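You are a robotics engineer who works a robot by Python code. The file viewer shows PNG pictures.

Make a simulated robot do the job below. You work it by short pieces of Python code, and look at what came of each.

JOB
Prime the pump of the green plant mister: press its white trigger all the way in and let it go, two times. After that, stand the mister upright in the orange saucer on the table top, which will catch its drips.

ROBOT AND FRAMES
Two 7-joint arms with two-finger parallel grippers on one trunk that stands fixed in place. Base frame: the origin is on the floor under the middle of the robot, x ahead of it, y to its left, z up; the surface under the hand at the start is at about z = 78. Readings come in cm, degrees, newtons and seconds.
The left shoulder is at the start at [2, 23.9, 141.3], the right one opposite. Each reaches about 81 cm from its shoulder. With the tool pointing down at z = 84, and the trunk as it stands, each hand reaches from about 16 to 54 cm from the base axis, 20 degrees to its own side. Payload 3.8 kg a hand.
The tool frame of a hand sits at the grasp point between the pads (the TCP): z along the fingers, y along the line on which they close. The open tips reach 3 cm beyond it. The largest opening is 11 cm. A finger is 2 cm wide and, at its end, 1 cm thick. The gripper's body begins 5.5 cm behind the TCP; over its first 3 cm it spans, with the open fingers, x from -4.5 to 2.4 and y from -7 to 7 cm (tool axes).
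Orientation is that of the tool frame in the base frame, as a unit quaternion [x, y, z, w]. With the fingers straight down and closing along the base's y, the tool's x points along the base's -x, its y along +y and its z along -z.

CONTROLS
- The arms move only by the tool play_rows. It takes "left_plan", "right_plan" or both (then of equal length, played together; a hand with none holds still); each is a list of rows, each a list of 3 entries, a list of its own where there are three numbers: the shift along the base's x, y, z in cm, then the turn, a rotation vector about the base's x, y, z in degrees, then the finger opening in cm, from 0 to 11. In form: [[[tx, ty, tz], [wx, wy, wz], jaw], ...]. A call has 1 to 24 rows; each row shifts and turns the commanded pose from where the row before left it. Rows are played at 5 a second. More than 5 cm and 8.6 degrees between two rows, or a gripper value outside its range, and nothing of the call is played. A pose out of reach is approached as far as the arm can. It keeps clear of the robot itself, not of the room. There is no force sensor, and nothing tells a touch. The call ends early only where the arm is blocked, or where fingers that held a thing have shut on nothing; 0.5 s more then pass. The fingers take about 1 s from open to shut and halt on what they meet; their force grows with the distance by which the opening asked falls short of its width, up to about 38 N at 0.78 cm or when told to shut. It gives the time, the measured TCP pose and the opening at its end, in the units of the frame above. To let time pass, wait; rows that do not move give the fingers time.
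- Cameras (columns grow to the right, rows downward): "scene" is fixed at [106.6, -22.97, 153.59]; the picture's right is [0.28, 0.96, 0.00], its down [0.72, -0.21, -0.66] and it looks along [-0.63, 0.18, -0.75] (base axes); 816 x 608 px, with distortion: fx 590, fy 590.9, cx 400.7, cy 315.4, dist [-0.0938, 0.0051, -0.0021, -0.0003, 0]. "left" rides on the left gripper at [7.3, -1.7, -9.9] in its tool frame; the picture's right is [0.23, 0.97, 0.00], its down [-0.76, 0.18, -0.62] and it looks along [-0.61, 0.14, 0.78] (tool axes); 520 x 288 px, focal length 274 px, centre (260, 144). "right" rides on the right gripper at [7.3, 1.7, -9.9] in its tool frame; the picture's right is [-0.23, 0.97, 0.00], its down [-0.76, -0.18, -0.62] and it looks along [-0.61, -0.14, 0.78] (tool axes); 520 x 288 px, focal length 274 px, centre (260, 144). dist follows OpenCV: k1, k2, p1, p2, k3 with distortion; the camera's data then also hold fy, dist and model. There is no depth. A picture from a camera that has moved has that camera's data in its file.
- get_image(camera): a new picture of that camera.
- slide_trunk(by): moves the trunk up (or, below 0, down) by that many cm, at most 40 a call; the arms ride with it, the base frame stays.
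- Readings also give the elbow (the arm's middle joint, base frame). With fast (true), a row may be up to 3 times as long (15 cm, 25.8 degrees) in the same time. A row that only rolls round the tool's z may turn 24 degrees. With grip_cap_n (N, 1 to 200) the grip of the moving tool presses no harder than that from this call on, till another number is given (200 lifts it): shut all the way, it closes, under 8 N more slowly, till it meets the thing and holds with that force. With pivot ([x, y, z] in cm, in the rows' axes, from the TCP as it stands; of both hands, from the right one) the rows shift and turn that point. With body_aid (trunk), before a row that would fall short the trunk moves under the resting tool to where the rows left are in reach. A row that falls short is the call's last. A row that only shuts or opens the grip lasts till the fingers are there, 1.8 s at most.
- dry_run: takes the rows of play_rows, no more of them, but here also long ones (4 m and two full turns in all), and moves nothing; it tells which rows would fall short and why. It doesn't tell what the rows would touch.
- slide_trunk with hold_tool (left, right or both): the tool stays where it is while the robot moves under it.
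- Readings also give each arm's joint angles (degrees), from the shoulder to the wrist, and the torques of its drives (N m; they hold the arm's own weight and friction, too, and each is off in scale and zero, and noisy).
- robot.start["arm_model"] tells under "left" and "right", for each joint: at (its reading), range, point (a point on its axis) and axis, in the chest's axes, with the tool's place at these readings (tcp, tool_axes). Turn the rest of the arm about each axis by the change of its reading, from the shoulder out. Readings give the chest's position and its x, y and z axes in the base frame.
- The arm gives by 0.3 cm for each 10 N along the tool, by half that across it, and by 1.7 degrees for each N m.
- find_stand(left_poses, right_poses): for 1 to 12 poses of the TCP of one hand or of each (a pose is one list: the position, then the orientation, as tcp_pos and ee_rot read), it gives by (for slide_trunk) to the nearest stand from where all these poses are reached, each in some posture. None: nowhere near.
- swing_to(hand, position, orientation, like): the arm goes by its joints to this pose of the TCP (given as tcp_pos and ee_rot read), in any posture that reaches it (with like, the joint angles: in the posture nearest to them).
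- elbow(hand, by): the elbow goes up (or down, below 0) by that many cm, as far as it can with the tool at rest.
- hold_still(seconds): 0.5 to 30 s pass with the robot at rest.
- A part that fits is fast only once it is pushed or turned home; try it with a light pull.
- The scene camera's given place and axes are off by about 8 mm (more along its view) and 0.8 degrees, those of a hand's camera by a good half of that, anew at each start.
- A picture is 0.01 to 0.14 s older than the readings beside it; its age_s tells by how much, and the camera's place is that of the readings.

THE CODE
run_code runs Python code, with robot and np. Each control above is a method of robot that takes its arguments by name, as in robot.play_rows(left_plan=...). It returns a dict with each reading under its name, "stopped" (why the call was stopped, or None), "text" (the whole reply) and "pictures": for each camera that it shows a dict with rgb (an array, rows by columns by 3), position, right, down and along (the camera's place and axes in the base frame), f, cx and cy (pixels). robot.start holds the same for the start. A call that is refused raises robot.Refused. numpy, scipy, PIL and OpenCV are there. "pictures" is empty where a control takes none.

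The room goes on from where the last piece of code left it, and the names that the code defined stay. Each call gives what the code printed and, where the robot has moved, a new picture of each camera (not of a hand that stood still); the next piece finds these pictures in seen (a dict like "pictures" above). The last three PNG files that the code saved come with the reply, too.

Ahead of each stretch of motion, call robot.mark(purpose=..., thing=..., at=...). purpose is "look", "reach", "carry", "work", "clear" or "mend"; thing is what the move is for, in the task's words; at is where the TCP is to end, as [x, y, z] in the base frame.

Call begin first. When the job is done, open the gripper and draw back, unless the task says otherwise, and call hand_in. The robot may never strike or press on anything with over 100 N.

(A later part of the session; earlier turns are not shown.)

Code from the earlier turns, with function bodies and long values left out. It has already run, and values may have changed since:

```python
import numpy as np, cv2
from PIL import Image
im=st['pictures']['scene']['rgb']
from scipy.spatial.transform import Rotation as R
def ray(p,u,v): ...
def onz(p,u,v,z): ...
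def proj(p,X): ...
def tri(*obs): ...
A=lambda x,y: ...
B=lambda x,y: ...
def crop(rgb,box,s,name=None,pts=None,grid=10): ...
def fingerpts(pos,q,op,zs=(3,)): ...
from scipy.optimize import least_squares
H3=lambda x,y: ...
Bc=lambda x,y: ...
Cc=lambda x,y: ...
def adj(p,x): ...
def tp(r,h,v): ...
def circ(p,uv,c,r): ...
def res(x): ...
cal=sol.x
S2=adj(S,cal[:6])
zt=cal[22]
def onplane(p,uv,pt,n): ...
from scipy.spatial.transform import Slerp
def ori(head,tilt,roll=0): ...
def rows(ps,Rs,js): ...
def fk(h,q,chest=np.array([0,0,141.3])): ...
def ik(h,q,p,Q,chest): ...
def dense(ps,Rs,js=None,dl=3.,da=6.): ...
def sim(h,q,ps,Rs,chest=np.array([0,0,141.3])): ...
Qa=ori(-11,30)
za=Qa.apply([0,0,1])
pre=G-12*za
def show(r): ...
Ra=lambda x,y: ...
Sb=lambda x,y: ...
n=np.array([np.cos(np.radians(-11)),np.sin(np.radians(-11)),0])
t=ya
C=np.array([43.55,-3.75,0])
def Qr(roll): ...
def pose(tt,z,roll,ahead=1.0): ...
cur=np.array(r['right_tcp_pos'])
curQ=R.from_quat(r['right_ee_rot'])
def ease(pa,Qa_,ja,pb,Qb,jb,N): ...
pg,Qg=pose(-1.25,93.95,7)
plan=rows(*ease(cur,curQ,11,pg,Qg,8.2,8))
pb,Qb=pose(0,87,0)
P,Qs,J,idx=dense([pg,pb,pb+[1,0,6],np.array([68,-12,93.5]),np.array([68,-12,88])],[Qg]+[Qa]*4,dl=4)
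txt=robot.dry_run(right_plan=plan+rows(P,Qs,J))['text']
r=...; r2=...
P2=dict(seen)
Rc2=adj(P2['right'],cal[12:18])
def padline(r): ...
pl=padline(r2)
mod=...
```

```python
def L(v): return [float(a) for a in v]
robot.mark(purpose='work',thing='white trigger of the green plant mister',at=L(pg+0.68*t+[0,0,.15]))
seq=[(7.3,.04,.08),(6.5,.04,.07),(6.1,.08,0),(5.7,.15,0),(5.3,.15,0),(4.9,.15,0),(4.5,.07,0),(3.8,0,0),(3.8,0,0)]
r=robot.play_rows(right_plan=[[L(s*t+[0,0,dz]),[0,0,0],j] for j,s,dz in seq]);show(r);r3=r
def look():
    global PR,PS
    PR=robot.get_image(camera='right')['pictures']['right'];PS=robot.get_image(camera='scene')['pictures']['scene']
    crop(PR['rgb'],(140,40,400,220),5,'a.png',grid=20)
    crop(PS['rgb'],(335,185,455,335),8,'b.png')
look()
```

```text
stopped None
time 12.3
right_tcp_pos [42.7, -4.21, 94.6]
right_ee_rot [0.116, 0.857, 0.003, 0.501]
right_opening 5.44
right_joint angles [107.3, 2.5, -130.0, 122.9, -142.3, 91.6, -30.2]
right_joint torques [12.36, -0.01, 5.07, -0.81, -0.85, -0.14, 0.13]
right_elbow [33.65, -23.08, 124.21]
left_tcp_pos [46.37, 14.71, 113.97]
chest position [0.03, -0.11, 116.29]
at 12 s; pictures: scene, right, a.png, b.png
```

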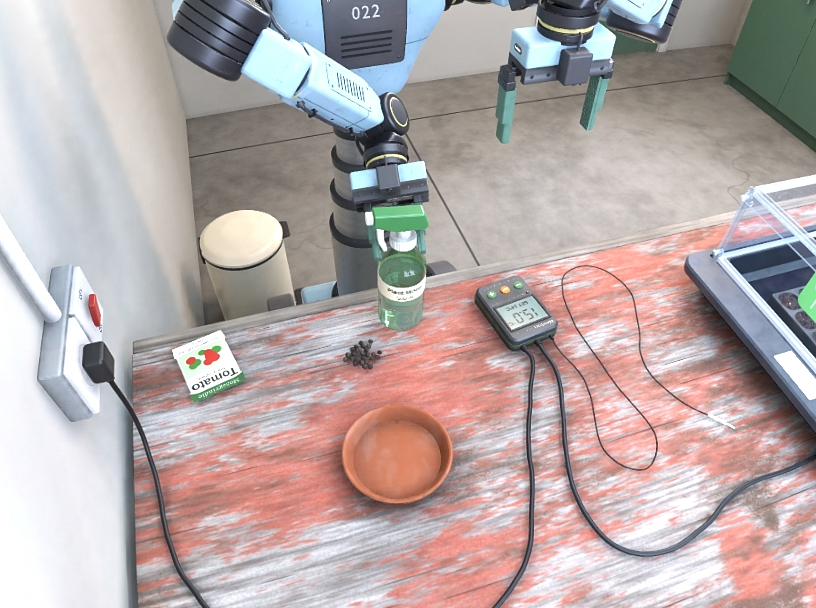

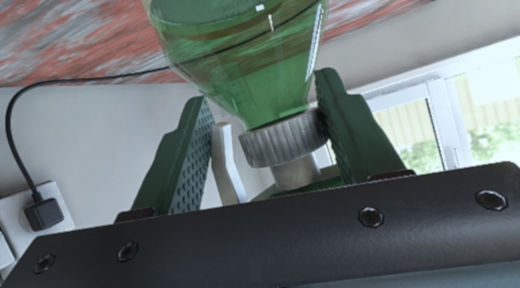

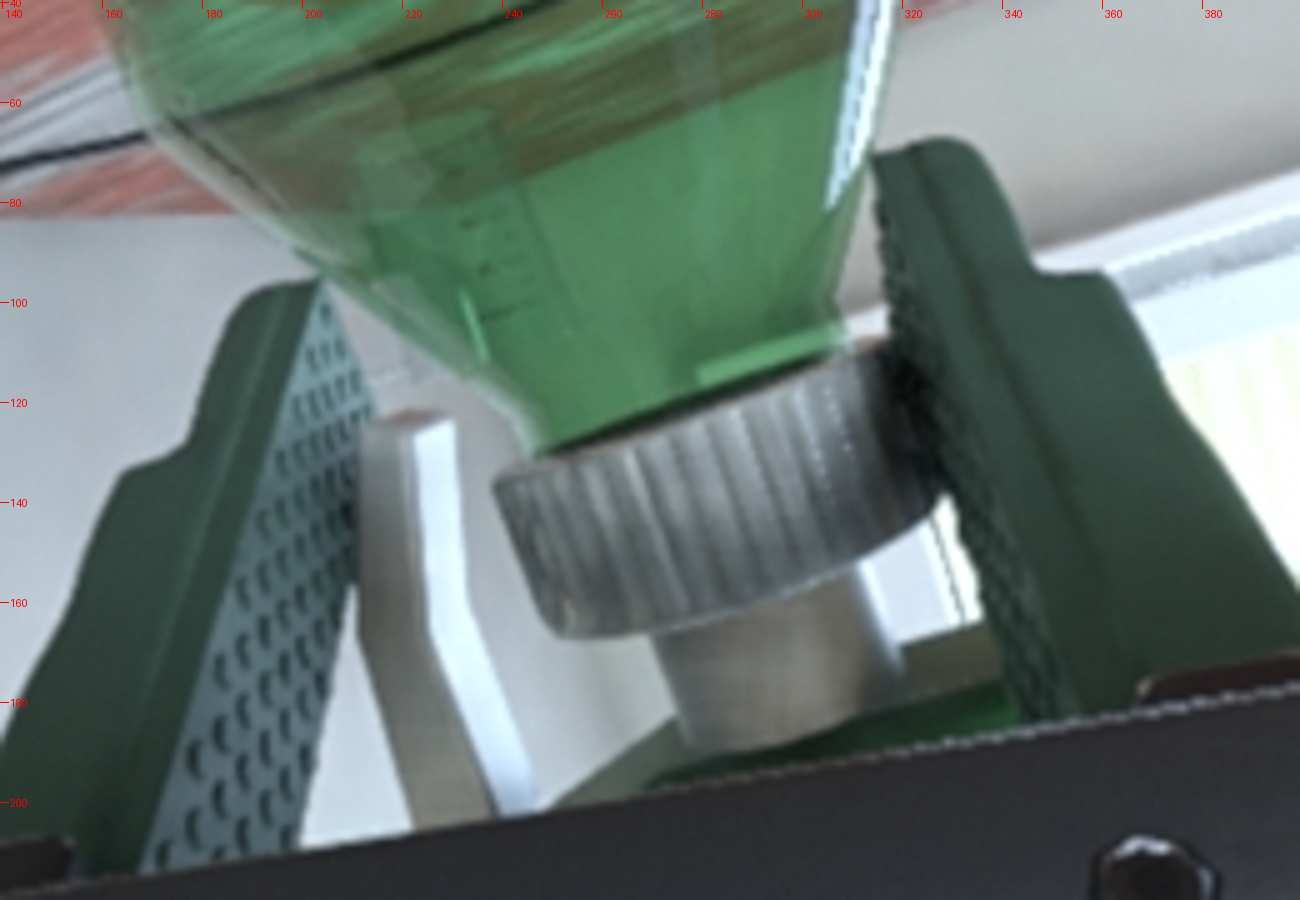

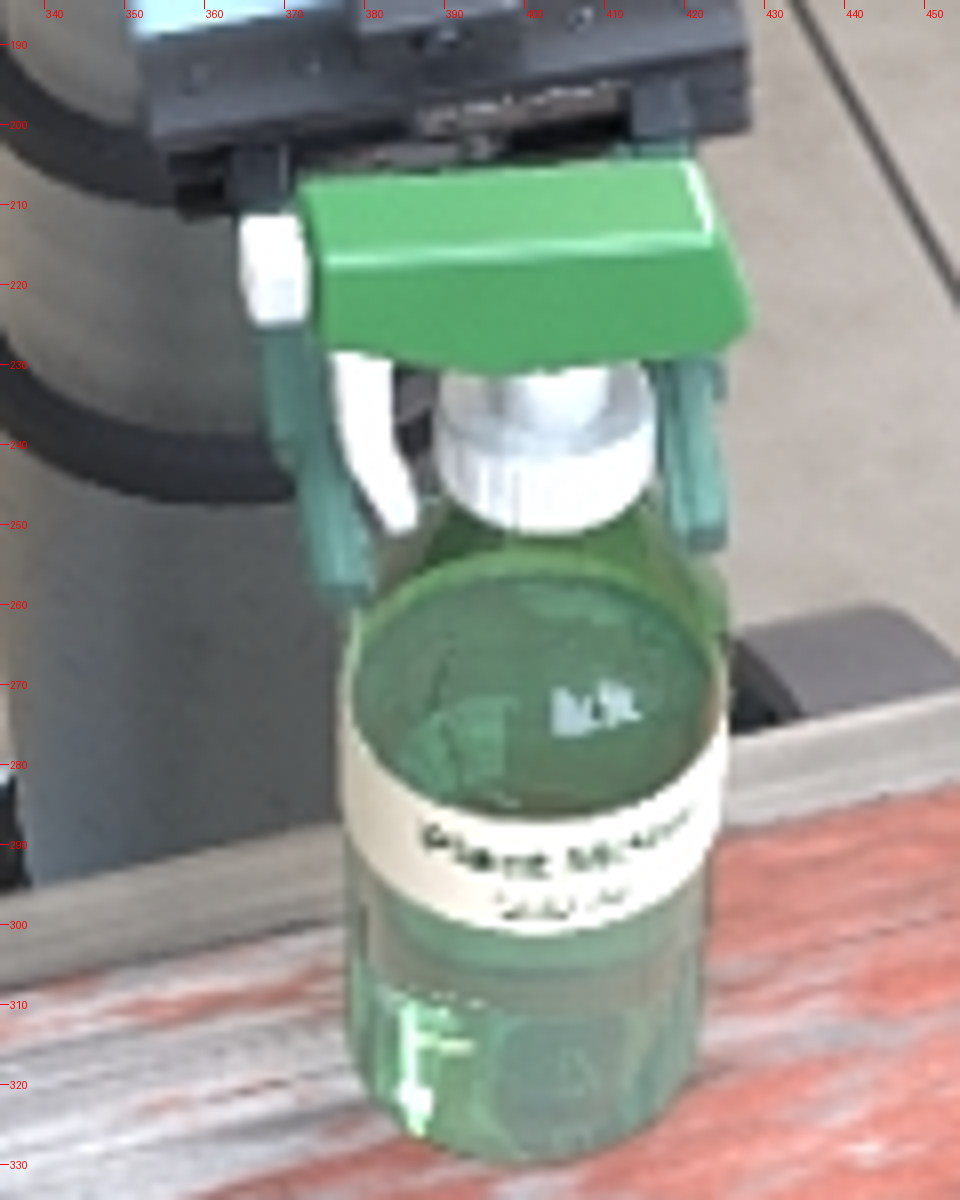

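```python
PR3=PR
r=robot.play_rows(right_plan=[[[0,0,0],[0,0,0],5.0]]);show(r)
look()
```

```text
stopped None
time 12.9
right_tcp_pos [42.71, -4.16, 94.61]
right_ee_rot [0.112, 0.857, 0.004, 0.503]
right_opening 5.48
right_joint angles [107.4, 2.5, -130.1, 123.0, -142.6, 91.4, -30.3]
right_joint torques [12.72, 0.41, 4.63, -0.3, -0.69, -0.11, 0.08]
right_elbow [33.18, -22.97, 124.18]
left_tcp_pos [46.37, 14.71, 113.97]
chest position [0.03, -0.11, 116.29]
at 13 s; pictures: scene, a.png, b.png
```

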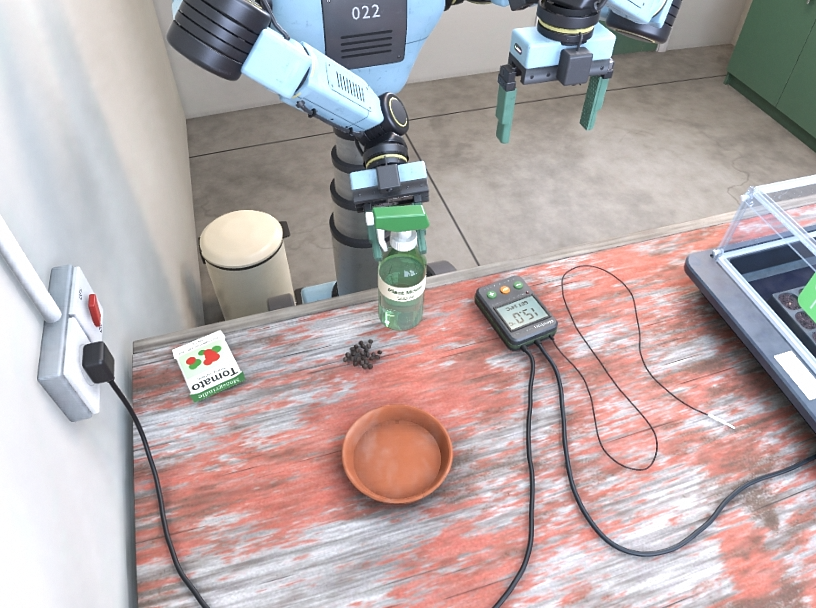

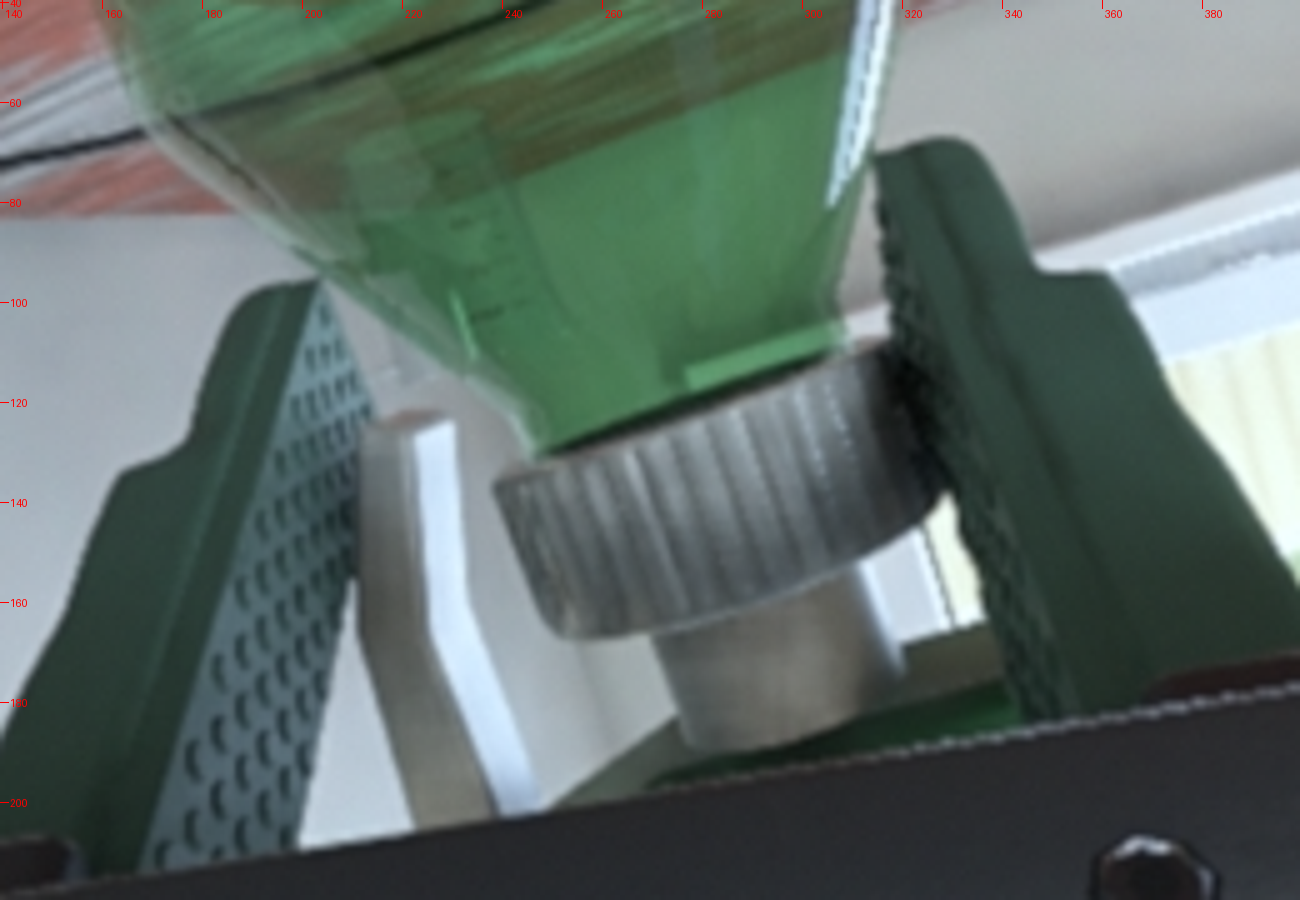

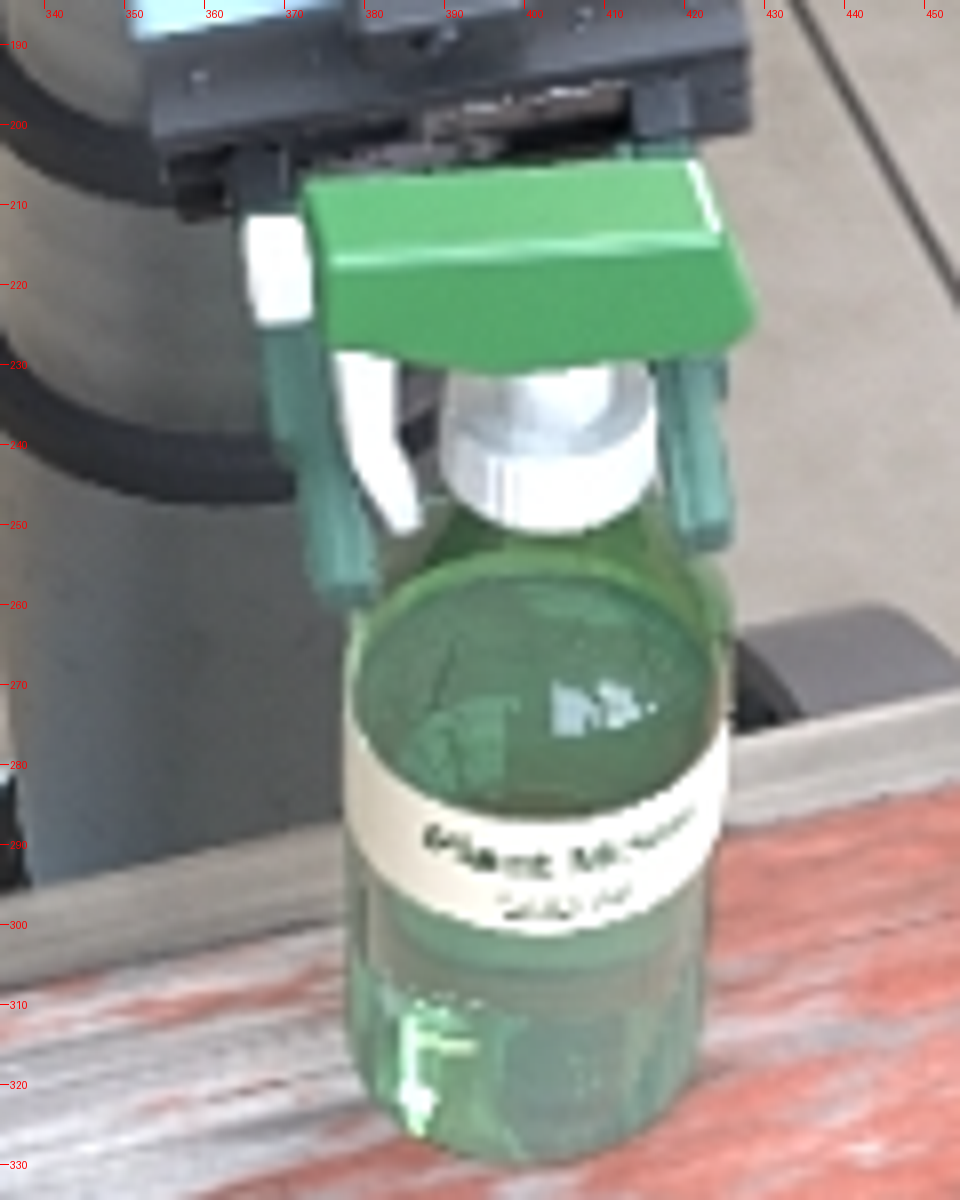

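```python
seq=[(5.4,-.15),(5.8,-.17),(6.2,-.17),(6.6,-.14),(7.3,0)]
r=robot.play_rows(right_plan=[[L(s*t),[0,0,0],j] for j,s in seq]);show(r)
look()
```

```text
stopped None
time 14.0
right_tcp_pos [42.48, -4.78, 94.46]
right_ee_rot [0.112, 0.858, 0.005, 0.502]
right_opening 7.33
right_joint angles [107.6, 3.4, -130.7, 124.2, -143.3, 91.4, -29.9]
right_joint torques [14.22, 1.36, 4.79, -0.69, -0.74, 0.55, 0.09]
right_elbow [33.34, -23.76, 124.35]
left_tcp_pos [46.38, 14.72, 113.98]
chest position [0.04, -0.1, 116.29]
at 14 s; pictures: scene, right, a.png, b.png
```

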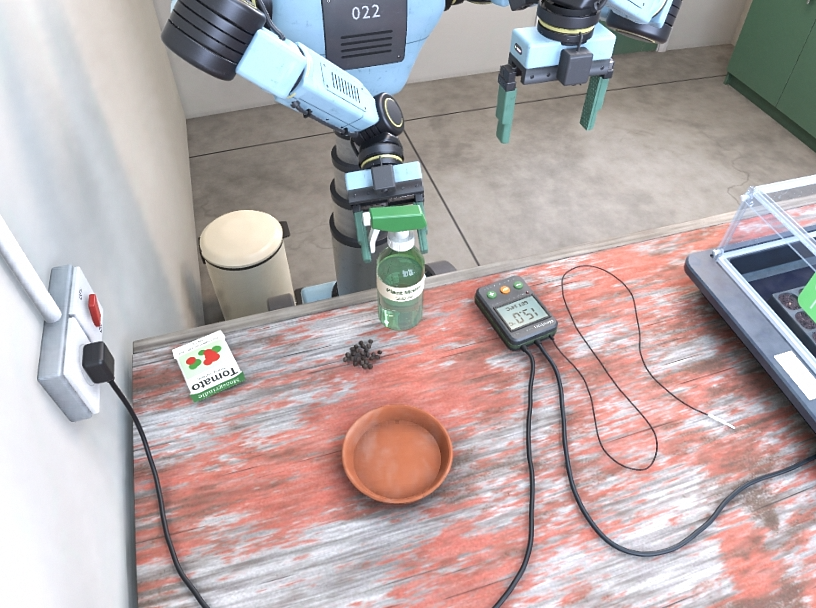

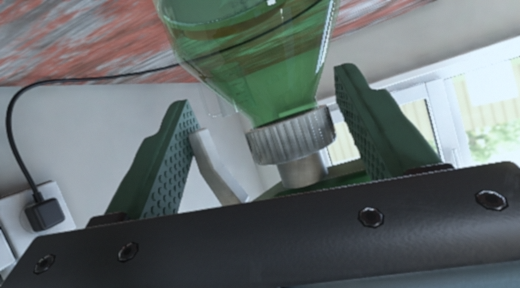

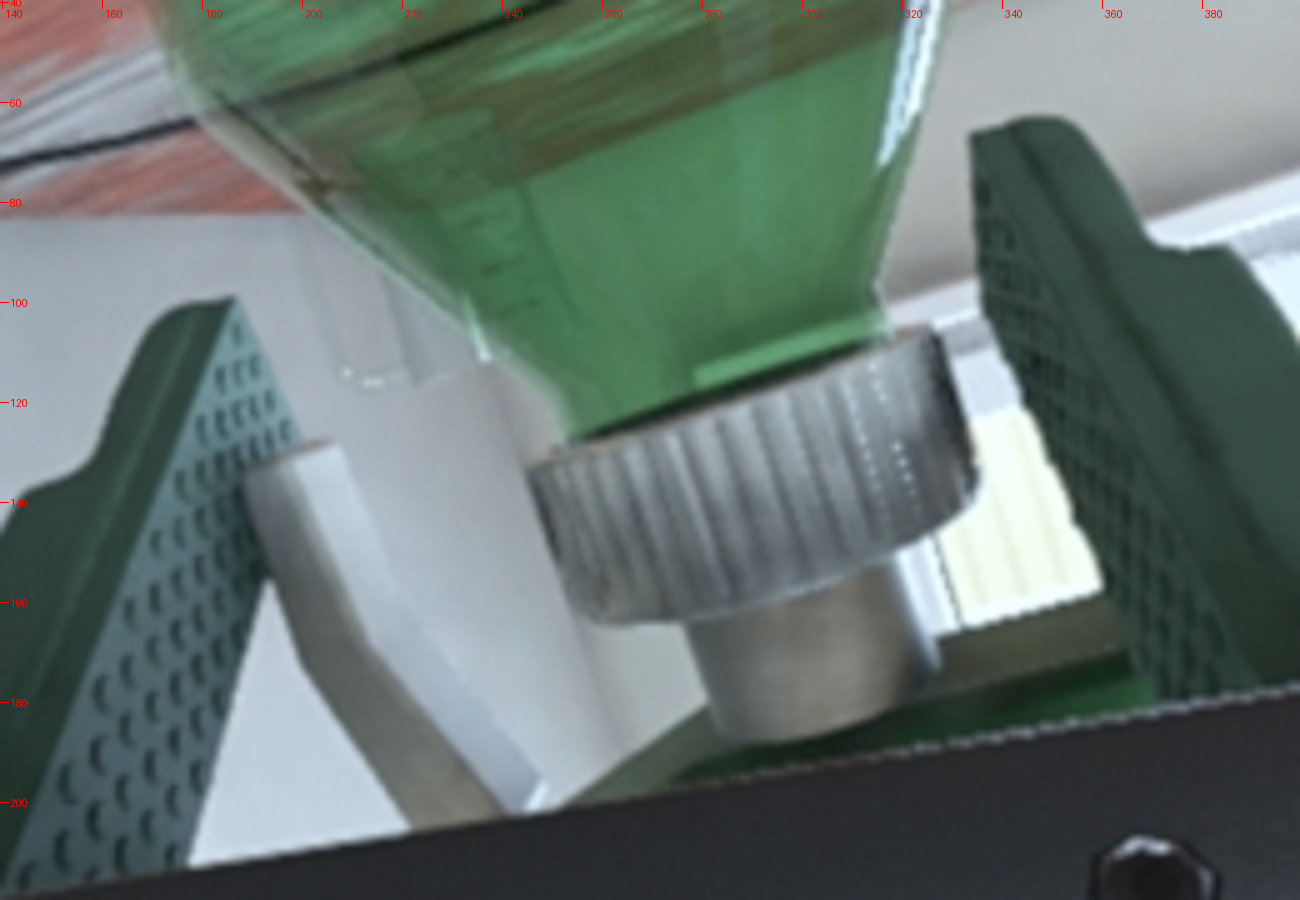

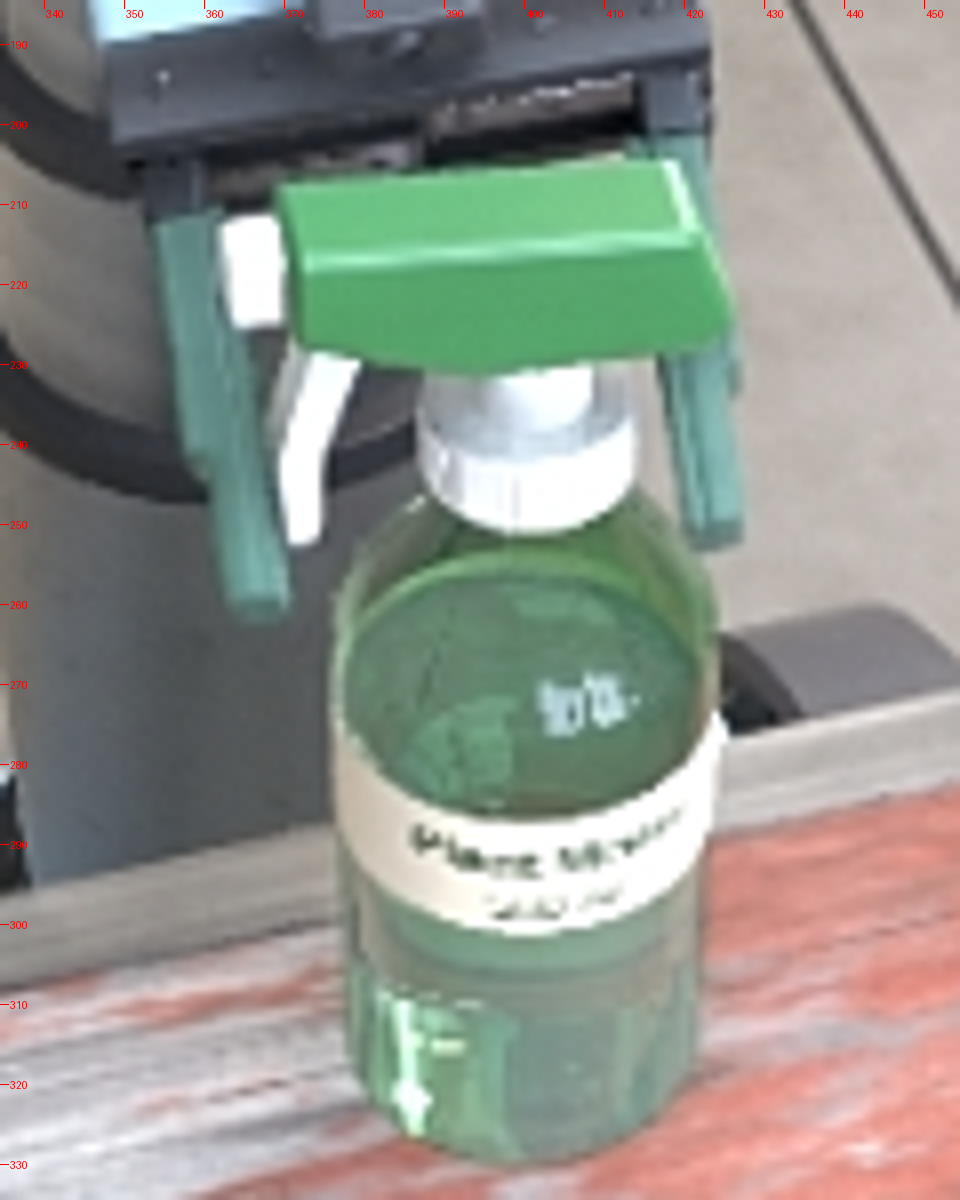

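```python
robot.mark(purpose='work',thing='white trigger of the green plant mister',at=L(np.array(r['right_tcp_pos'])+0.4*t))
seq=[(6.5,-.1),(6.1,.08),(5.7,.15),(5.3,.15),(4.9,.12),(4.5,0),(3.8,0),(3.8,0)]
r=robot.play_rows(right_plan=[[L(s*t),[0,0,0],j] for j,s in seq]);show(r)
look()
```

```text
stopped None
time 16.1
right_tcp_pos [42.52, -4.34, 94.61]
right_ee_rot [0.112, 0.857, 0.005, 0.503]
right_opening 5.46
right_joint angles [107.5, 2.8, -130.3, 123.6, -142.9, 91.7, -30.0]
right_joint torques [12.23, -0.02, 4.73, -0.66, -0.65, -0.09, 0.08]
right_elbow [33.51, -23.02, 124.23]
left_tcp_pos [46.37, 14.72, 113.97]
chest position [0.03, -0.11, 116.29]
at 16 s; pictures: scene, right, a.png, b.png
```

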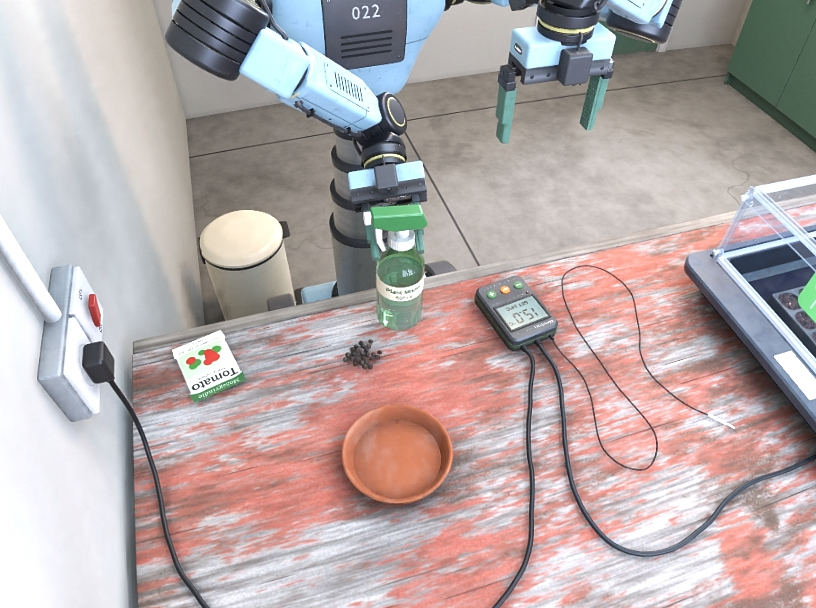

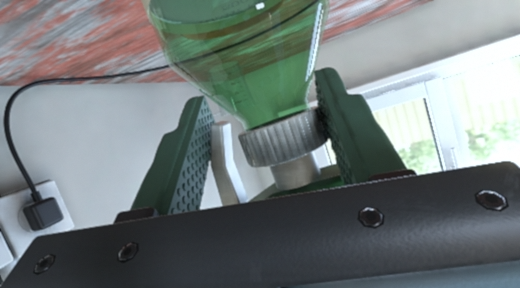

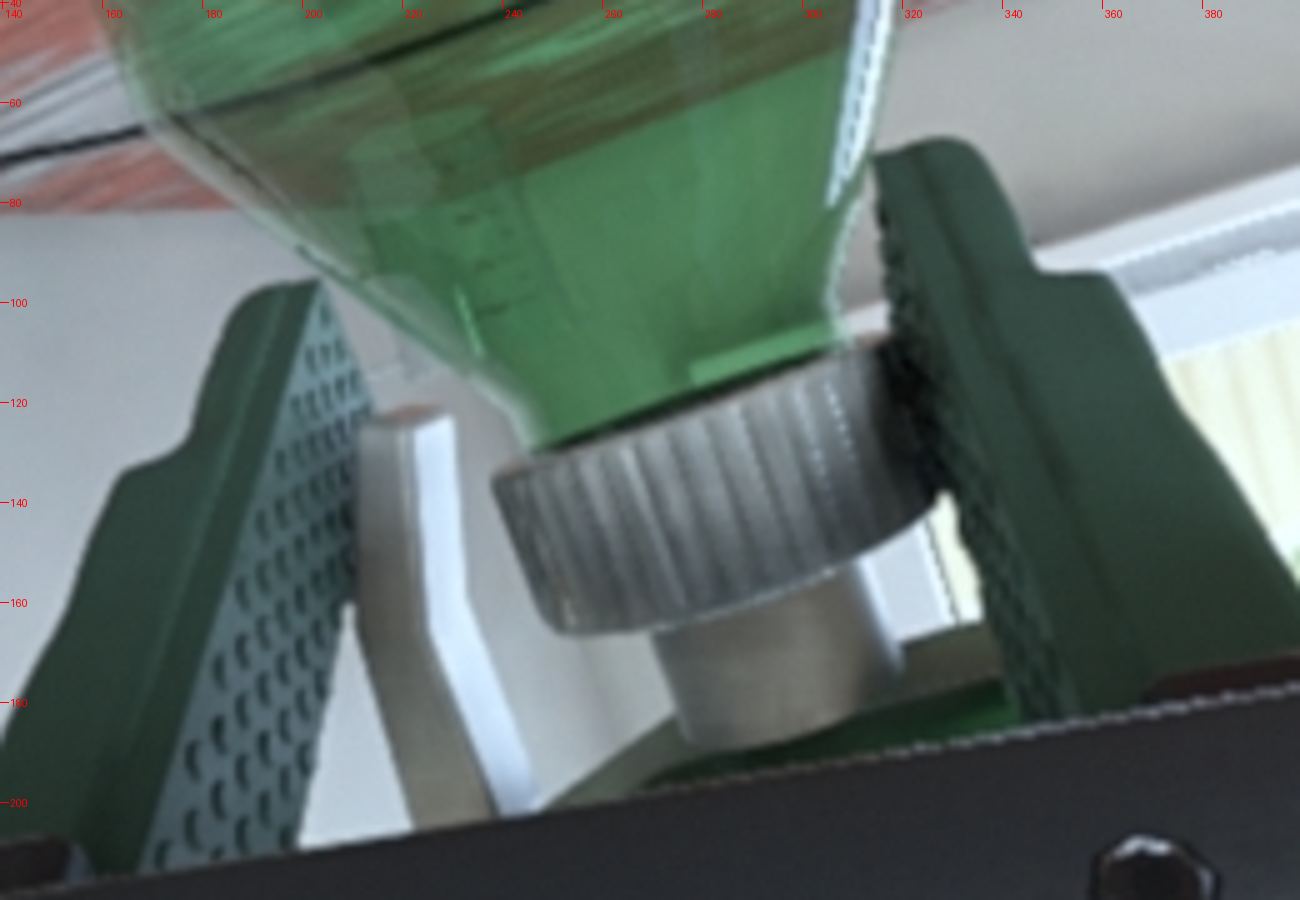

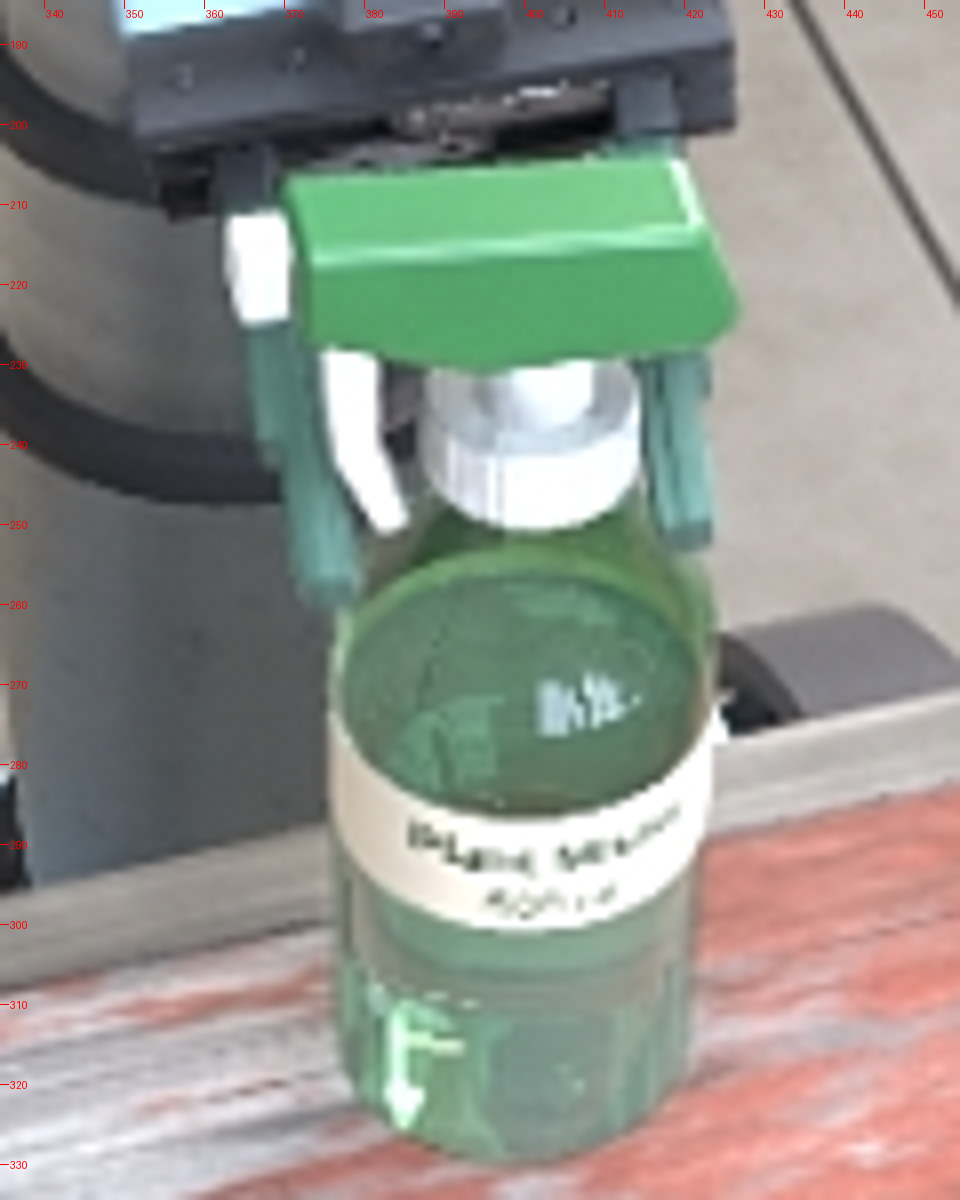

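```python
seq=[(5.0,0),(5.4,-.1),(5.8,-.15),(6.2,-.15),(6.6,-.1),(7.6,0)]
r=robot.play_rows(right_plan=[[L(s*t),[0,0,0],j] for j,s in seq]);show(r)
cur=np.array(r['right_tcp_pos']);curQ=R.from_quat(r['right_ee_rot'])
pb,Qb=pose(-0.28,87.4,0)
Pp,Qp,Jp=ease(cur,curQ,7.6,pb,Qb,10,7);Jp=[7.6,9.2,10.4,10.4,10.4,10.4,10,9.4]
robot.mark(purpose='reach',thing='body of the green plant mister',at=L(pb))
r=robot.play_rows(right_plan=rows(Pp,Qp,Jp));show(r)
look()
```

```text
stopped None
time 17.9
right_tcp_pos [42.42, -4.81, 94.49]
right_ee_rot [0.114, 0.858, 0.004, 0.501]
right_opening 7.66
right_joint angles [107.5, 3.5, -130.7, 124.3, -143.2, 91.5, -29.7]
right_joint torques [13.32, 1.24, 4.71, -0.72, -0.83, 0.48, 0.05]
right_elbow [33.34, -23.5, 124.14]
left_tcp_pos [46.39, 14.72, 113.97]
chest position [0.05, -0.1, 116.29]
stopped None
time 19.7
right_tcp_pos [42.79, -3.98, 88.06]
right_ee_rot [0.085, 0.861, -0.045, 0.499]
right_opening 9.44
right_joint angles [99.1, -3.5, -136.1, 114.4, -144.0, 91.9, -31.6]
right_joint torques [13.34, 0.35, 4.22, -0.21, -0.6, 0.52, 0.12]
right_elbow [34.21, -19.67, 119.16]
left_tcp_pos [46.39, 14.72, 113.97]
chest position [0.05, -0.1, 116.29]
at 20 s; pictures: scene, right, a.png, b.png
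```

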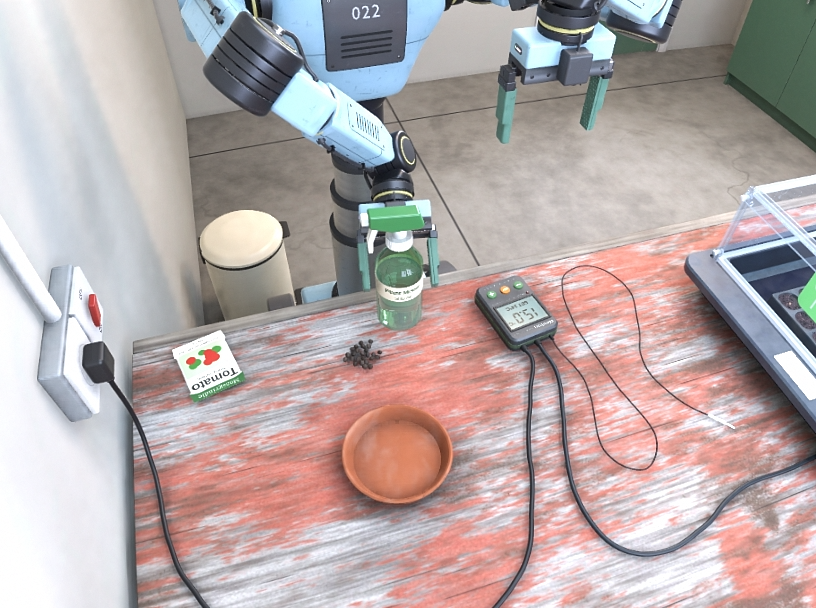

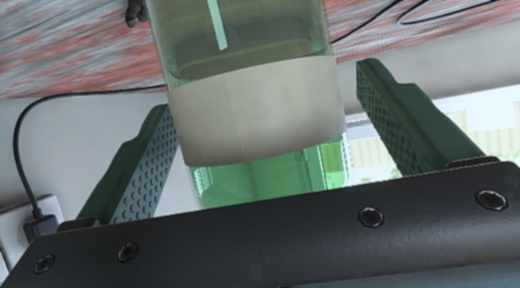

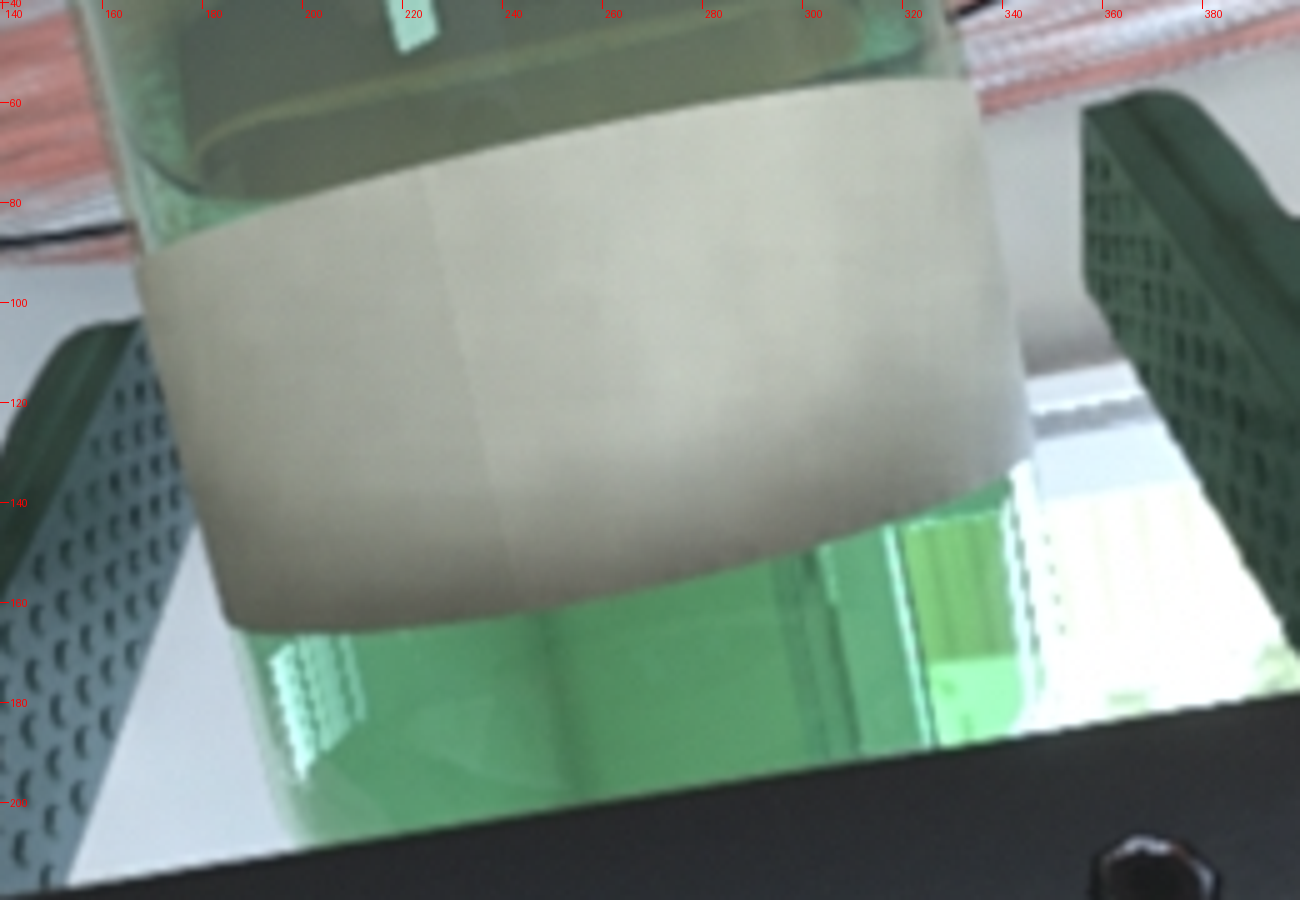

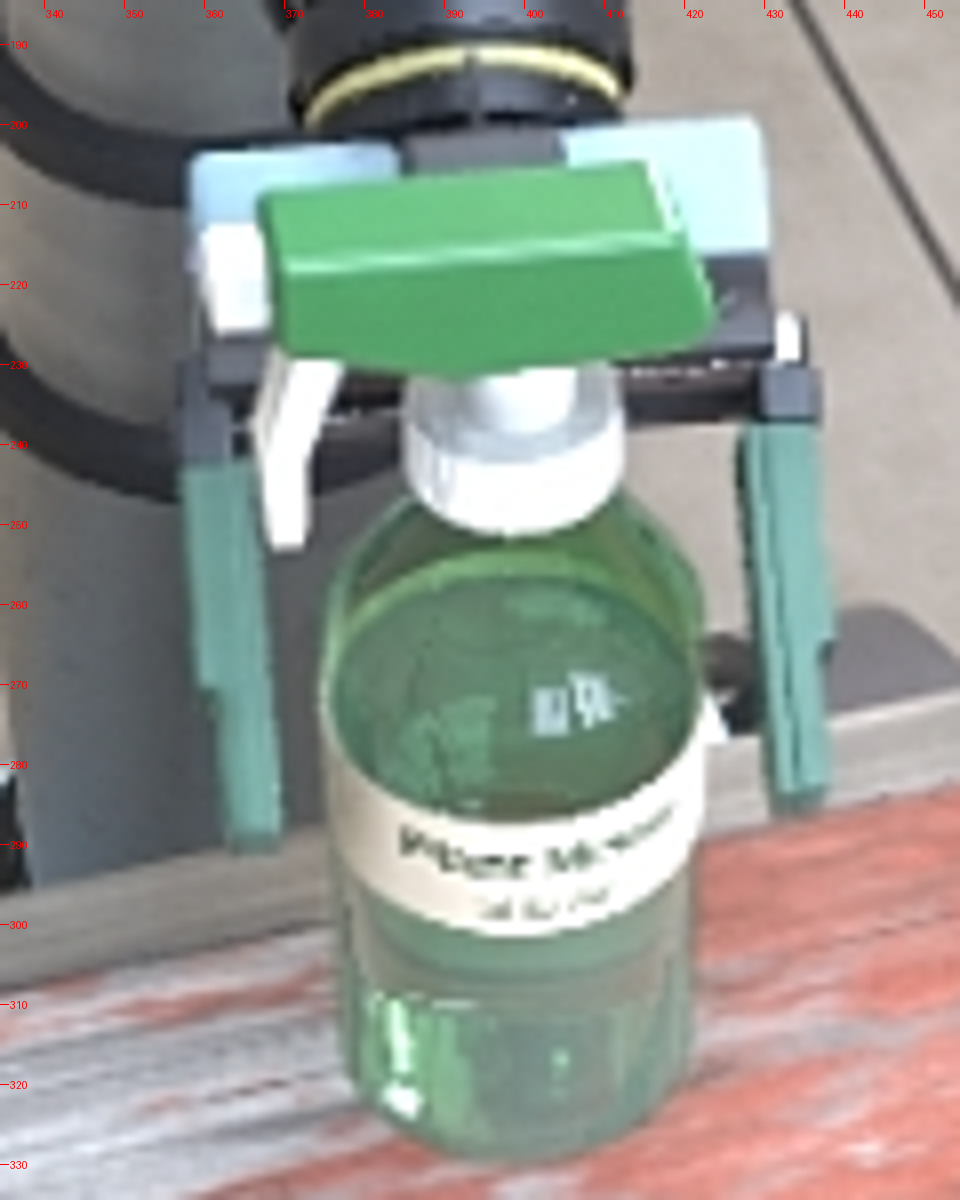

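```python
sc=cal[18:20]
fl=[('s',B(*q)) for q in [(205,820),(725,820),(470,600),(600,632),(690,720),(330,635),(240,712),(700,930)]]
s=least_squares(lambda x:[circ(S2,uv,np.r_[sc,x[0]],x[1]) for _,uv in fl],[79,6]);print('floor',s.x,s.fun,'table',zt)
cur=np.array(r['right_tcp_pos'])-0.2*t
bc=C-0.48*t-0.05*n
D=np.r_[sc-bc[:2],0];print(D)
N=18;u=np.linspace(0,1,N+1)
ss=lambda a:(lambda b:b*b*(3-2*b))(np.clip(a,0,1))
hx=ss((u-.1)/.72);hz=5.5*ss(u/.3)-3.5*ss((u-.72)/.28)
Pc=[cur+D*a+[0,0,b] for a,b in zip(hx,hz)]
print(np.c_[hx*np.linalg.norm(D),hz].T)
carry=rows(Pc,[Qa]*(N+1),[0]*(N+1))
print(robot.dry_run(right_plan=carry+[[[0,0,-1.8],[0,0,0],0]]+[[L(-4*za),[0,0,0],11]]*4)['text'])
```

```text
floor [78.86  5.94] [-0.01  0.03 -0.02  0.03 -0.04 -0.03  0.06 -0.02] table 78.15149982815186
[25.28 -7.76  0.  ]
[[ 0.    0.    0.02  0.64  2.03  4.04  6.53  9.35 12.36 15.41 18.36 21.06
  23.35 25.11 26.18 26.44 26.44 26.44 26.44]
 [ 0.    0.5   1.7   3.21  4.58  5.41  5.5   5.5   5.5   5.5   5.5   5.5
   5.5   5.5   5.11  4.24  3.22  2.36  2.  ]]
every row is in reach
at 20 s; pictures: scene
```

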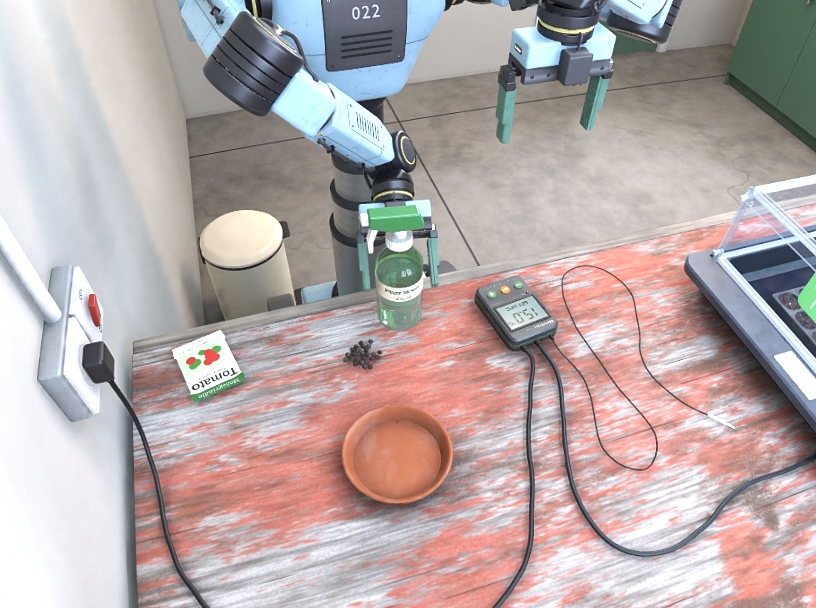

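```python
r=robot.play_rows(right_plan=[[L(-0.2*t),[0,0,0],8.2],[[0,0,0],[0,0,0],0]],grip_cap_n=28);show(r);rg=r
if 6.8<r['right_opening']<7.8:
    robot.mark(purpose='carry',thing='green plant mister to the orange saucer',at=L(cur+D+[0,0,.7]))
    r=robot.play_rows(right_plan=carry);show(r)
PS=robot.get_image(camera='scene')['pictures']['scene']
crop(PS['rgb'],(315,290,485,520),5,'b.png')
```

```text
stopped None
time 21.1
right_tcp_pos [42.67, -4.13, 88.05]
right_ee_rot [0.084, 0.861, -0.046, 0.499]
right_opening 7.35
right_joint angles [99.1, -3.4, -136.2, 114.7, -144.2, 91.9, -31.5]
right_joint torques [13.78, 0.6, 4.2, -0.53, -0.47, 0.58, 0.05]
right_elbow [34.01, -19.94, 119.52]
left_tcp_pos [46.39, 14.73, 113.96]
chest position [0.05, -0.09, 116.29]
stopped None
time 25.0
right_tcp_pos [68.01, -11.91, 89.87]
right_ee_rot [0.084, 0.862, -0.045, 0.498]
right_opening 7.35
right_joint angles [93.6, 8.2, -132.1, 68.4, -146.0, 51.8, -65.0]
right_joint torques [21.59, -0.06, 5.52, -3.48, -1.27, 0.57, 0.07]
right_elbow [34.79, -25.97, 116.32]
left_tcp_pos [46.42, 14.82, 113.93]
chest position [0.05, -0.0, 116.23]
at 25 s; pictures: scene, right, b.png
```

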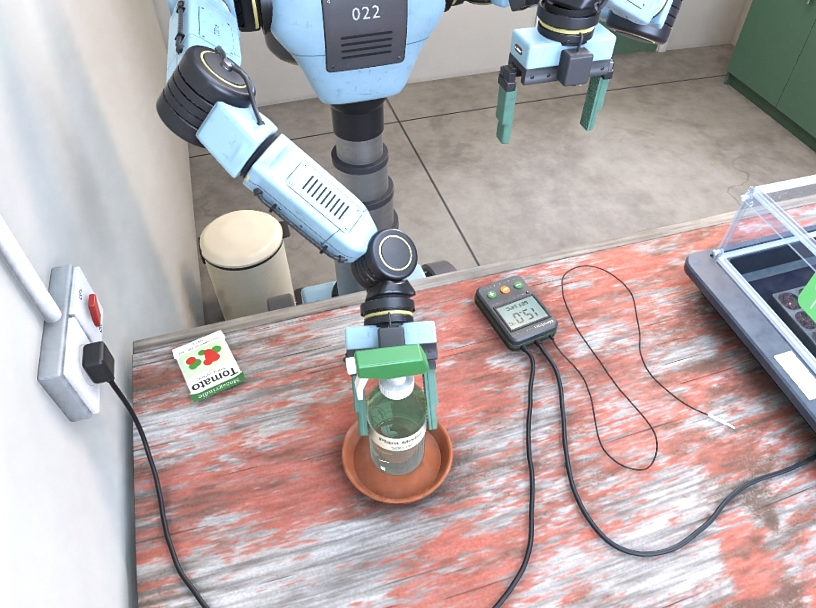

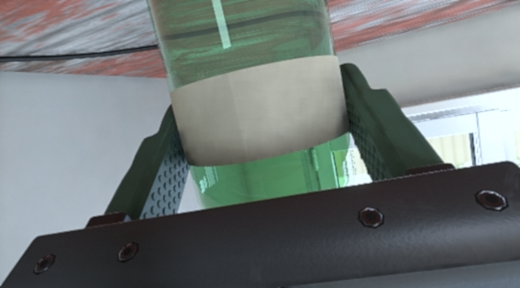

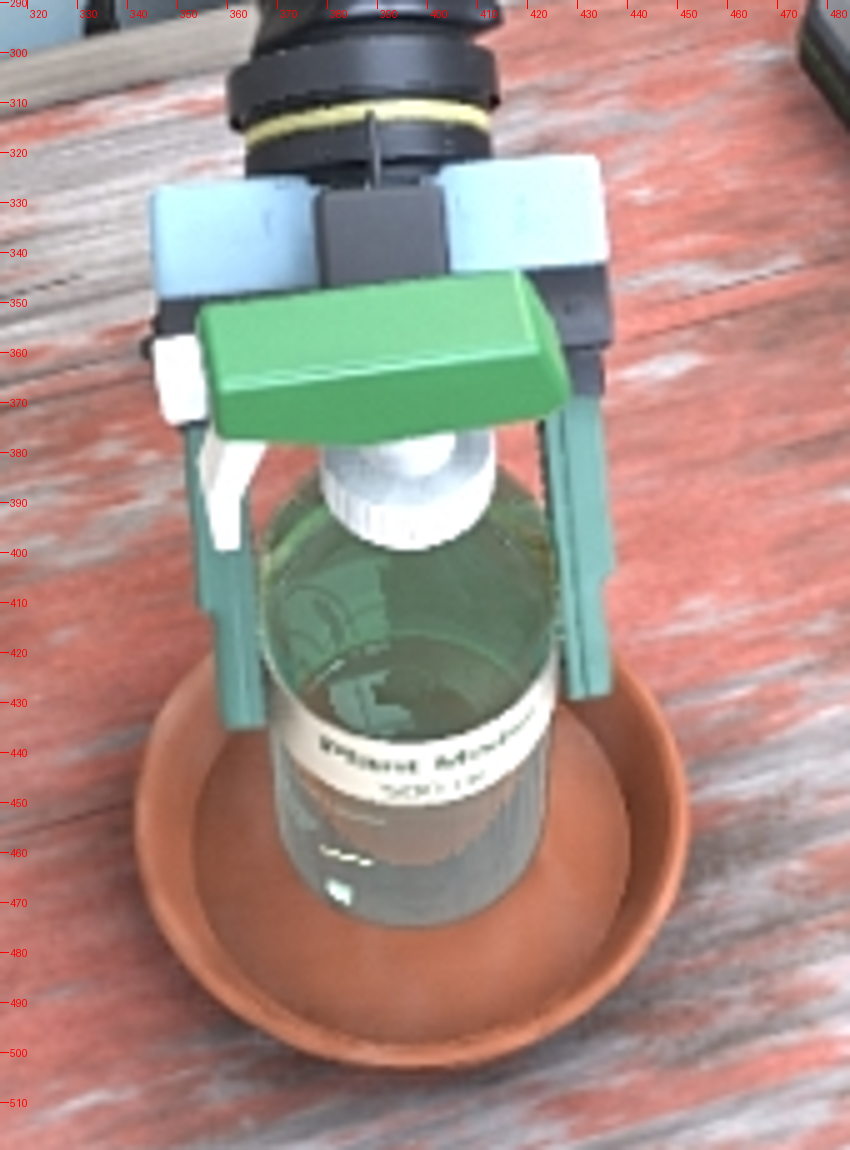

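```python
r=robot.play_rows(right_plan=[[[0,0,d],[0,0,0],0] for d in(-.5,-.45,-.3,-.2)]);show(r)
```

```text
stopped None
time 25.9
right_tcp_pos [67.92, -11.91, 88.79]
right_ee_rot [0.086, 0.861, -0.047, 0.499]
right_opening 7.35
right_joint angles [91.9, 7.7, -132.3, 66.8, -147.1, 51.3, -64.2]
right_joint torques [19.25, -0.1, 4.9, -3.56, -0.78, 0.35, 0.03]
right_elbow [34.25, -25.93, 115.26]
left_tcp_pos [46.4, 14.83, 113.95]
chest position [0.01, 0.01, 116.24]
at 26 s; pictures: scene, right
```

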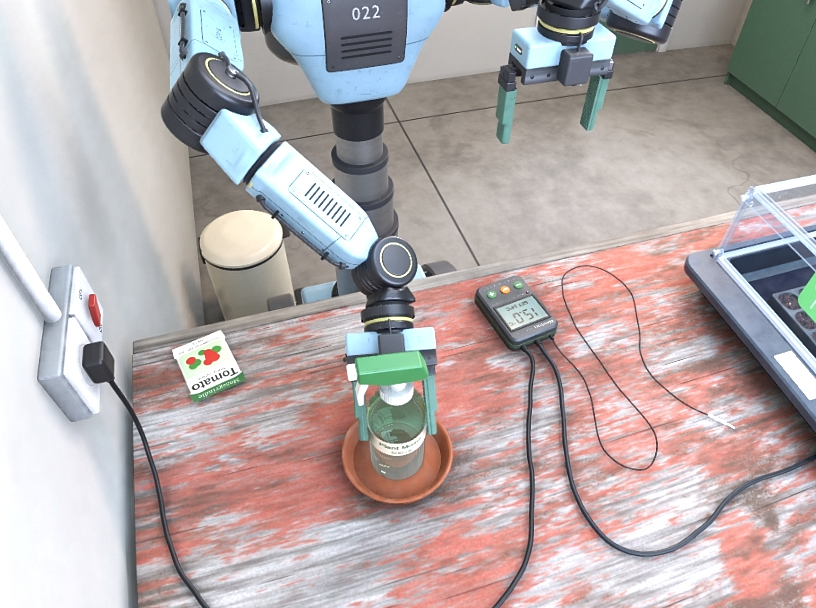

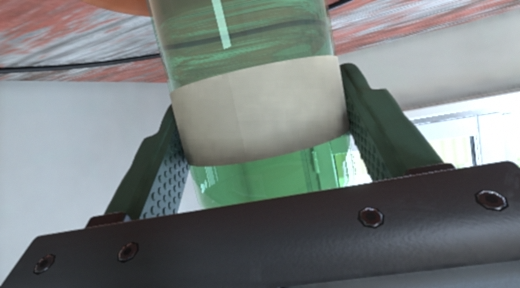

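```python
cur=np.array(r['right_tcp_pos']);end=cur-15*za+[0,0,1]
robot.mark(purpose='clear',thing='green plant mister',at=L(end))
r=robot.play_rows(right_plan=[[[0,0,0],[0,0,0],10]]+rows(*ease(cur,Qa,10.5,end,Qa,11,7)));show(r)
PS=robot.get_image(camera='scene')['pictures']['scene']
crop(PS['rgb'],(315,290,485,520),5,'b.png',pts=proj(S2,[np.r_[sc,z]+rr*np.array([np.cos(a),np.sin(a),0]) for z,rr in((79.0,3.7),(96.5,1.95)) for a in np.linspace(0,6.28,16)]))
Image.fromarray(np.abs(PS['rgb'].astype(int)-im).clip(0,85).astype(np.uint8)*3).save('c.png')
```

```text
stopped None
time 28.2
right_tcp_pos [55.22, -9.37, 96.95]
right_ee_rot [0.084, 0.861, -0.045, 0.5]
right_opening 10.88
right_joint angles [107.4, 14.3, -129.4, 105.9, -144.6, 74.7, -54.9]
right_joint torques [15.96, -0.02, 5.82, -1.86, -0.64, 0.29, -0.01]
right_elbow [32.64, -29.61, 124.01]
left_tcp_pos [46.38, 14.83, 113.94]
chest position [0.11, -0.05, 116.37]
at 28 s; pictures: scene, right, b.png, c.png
```

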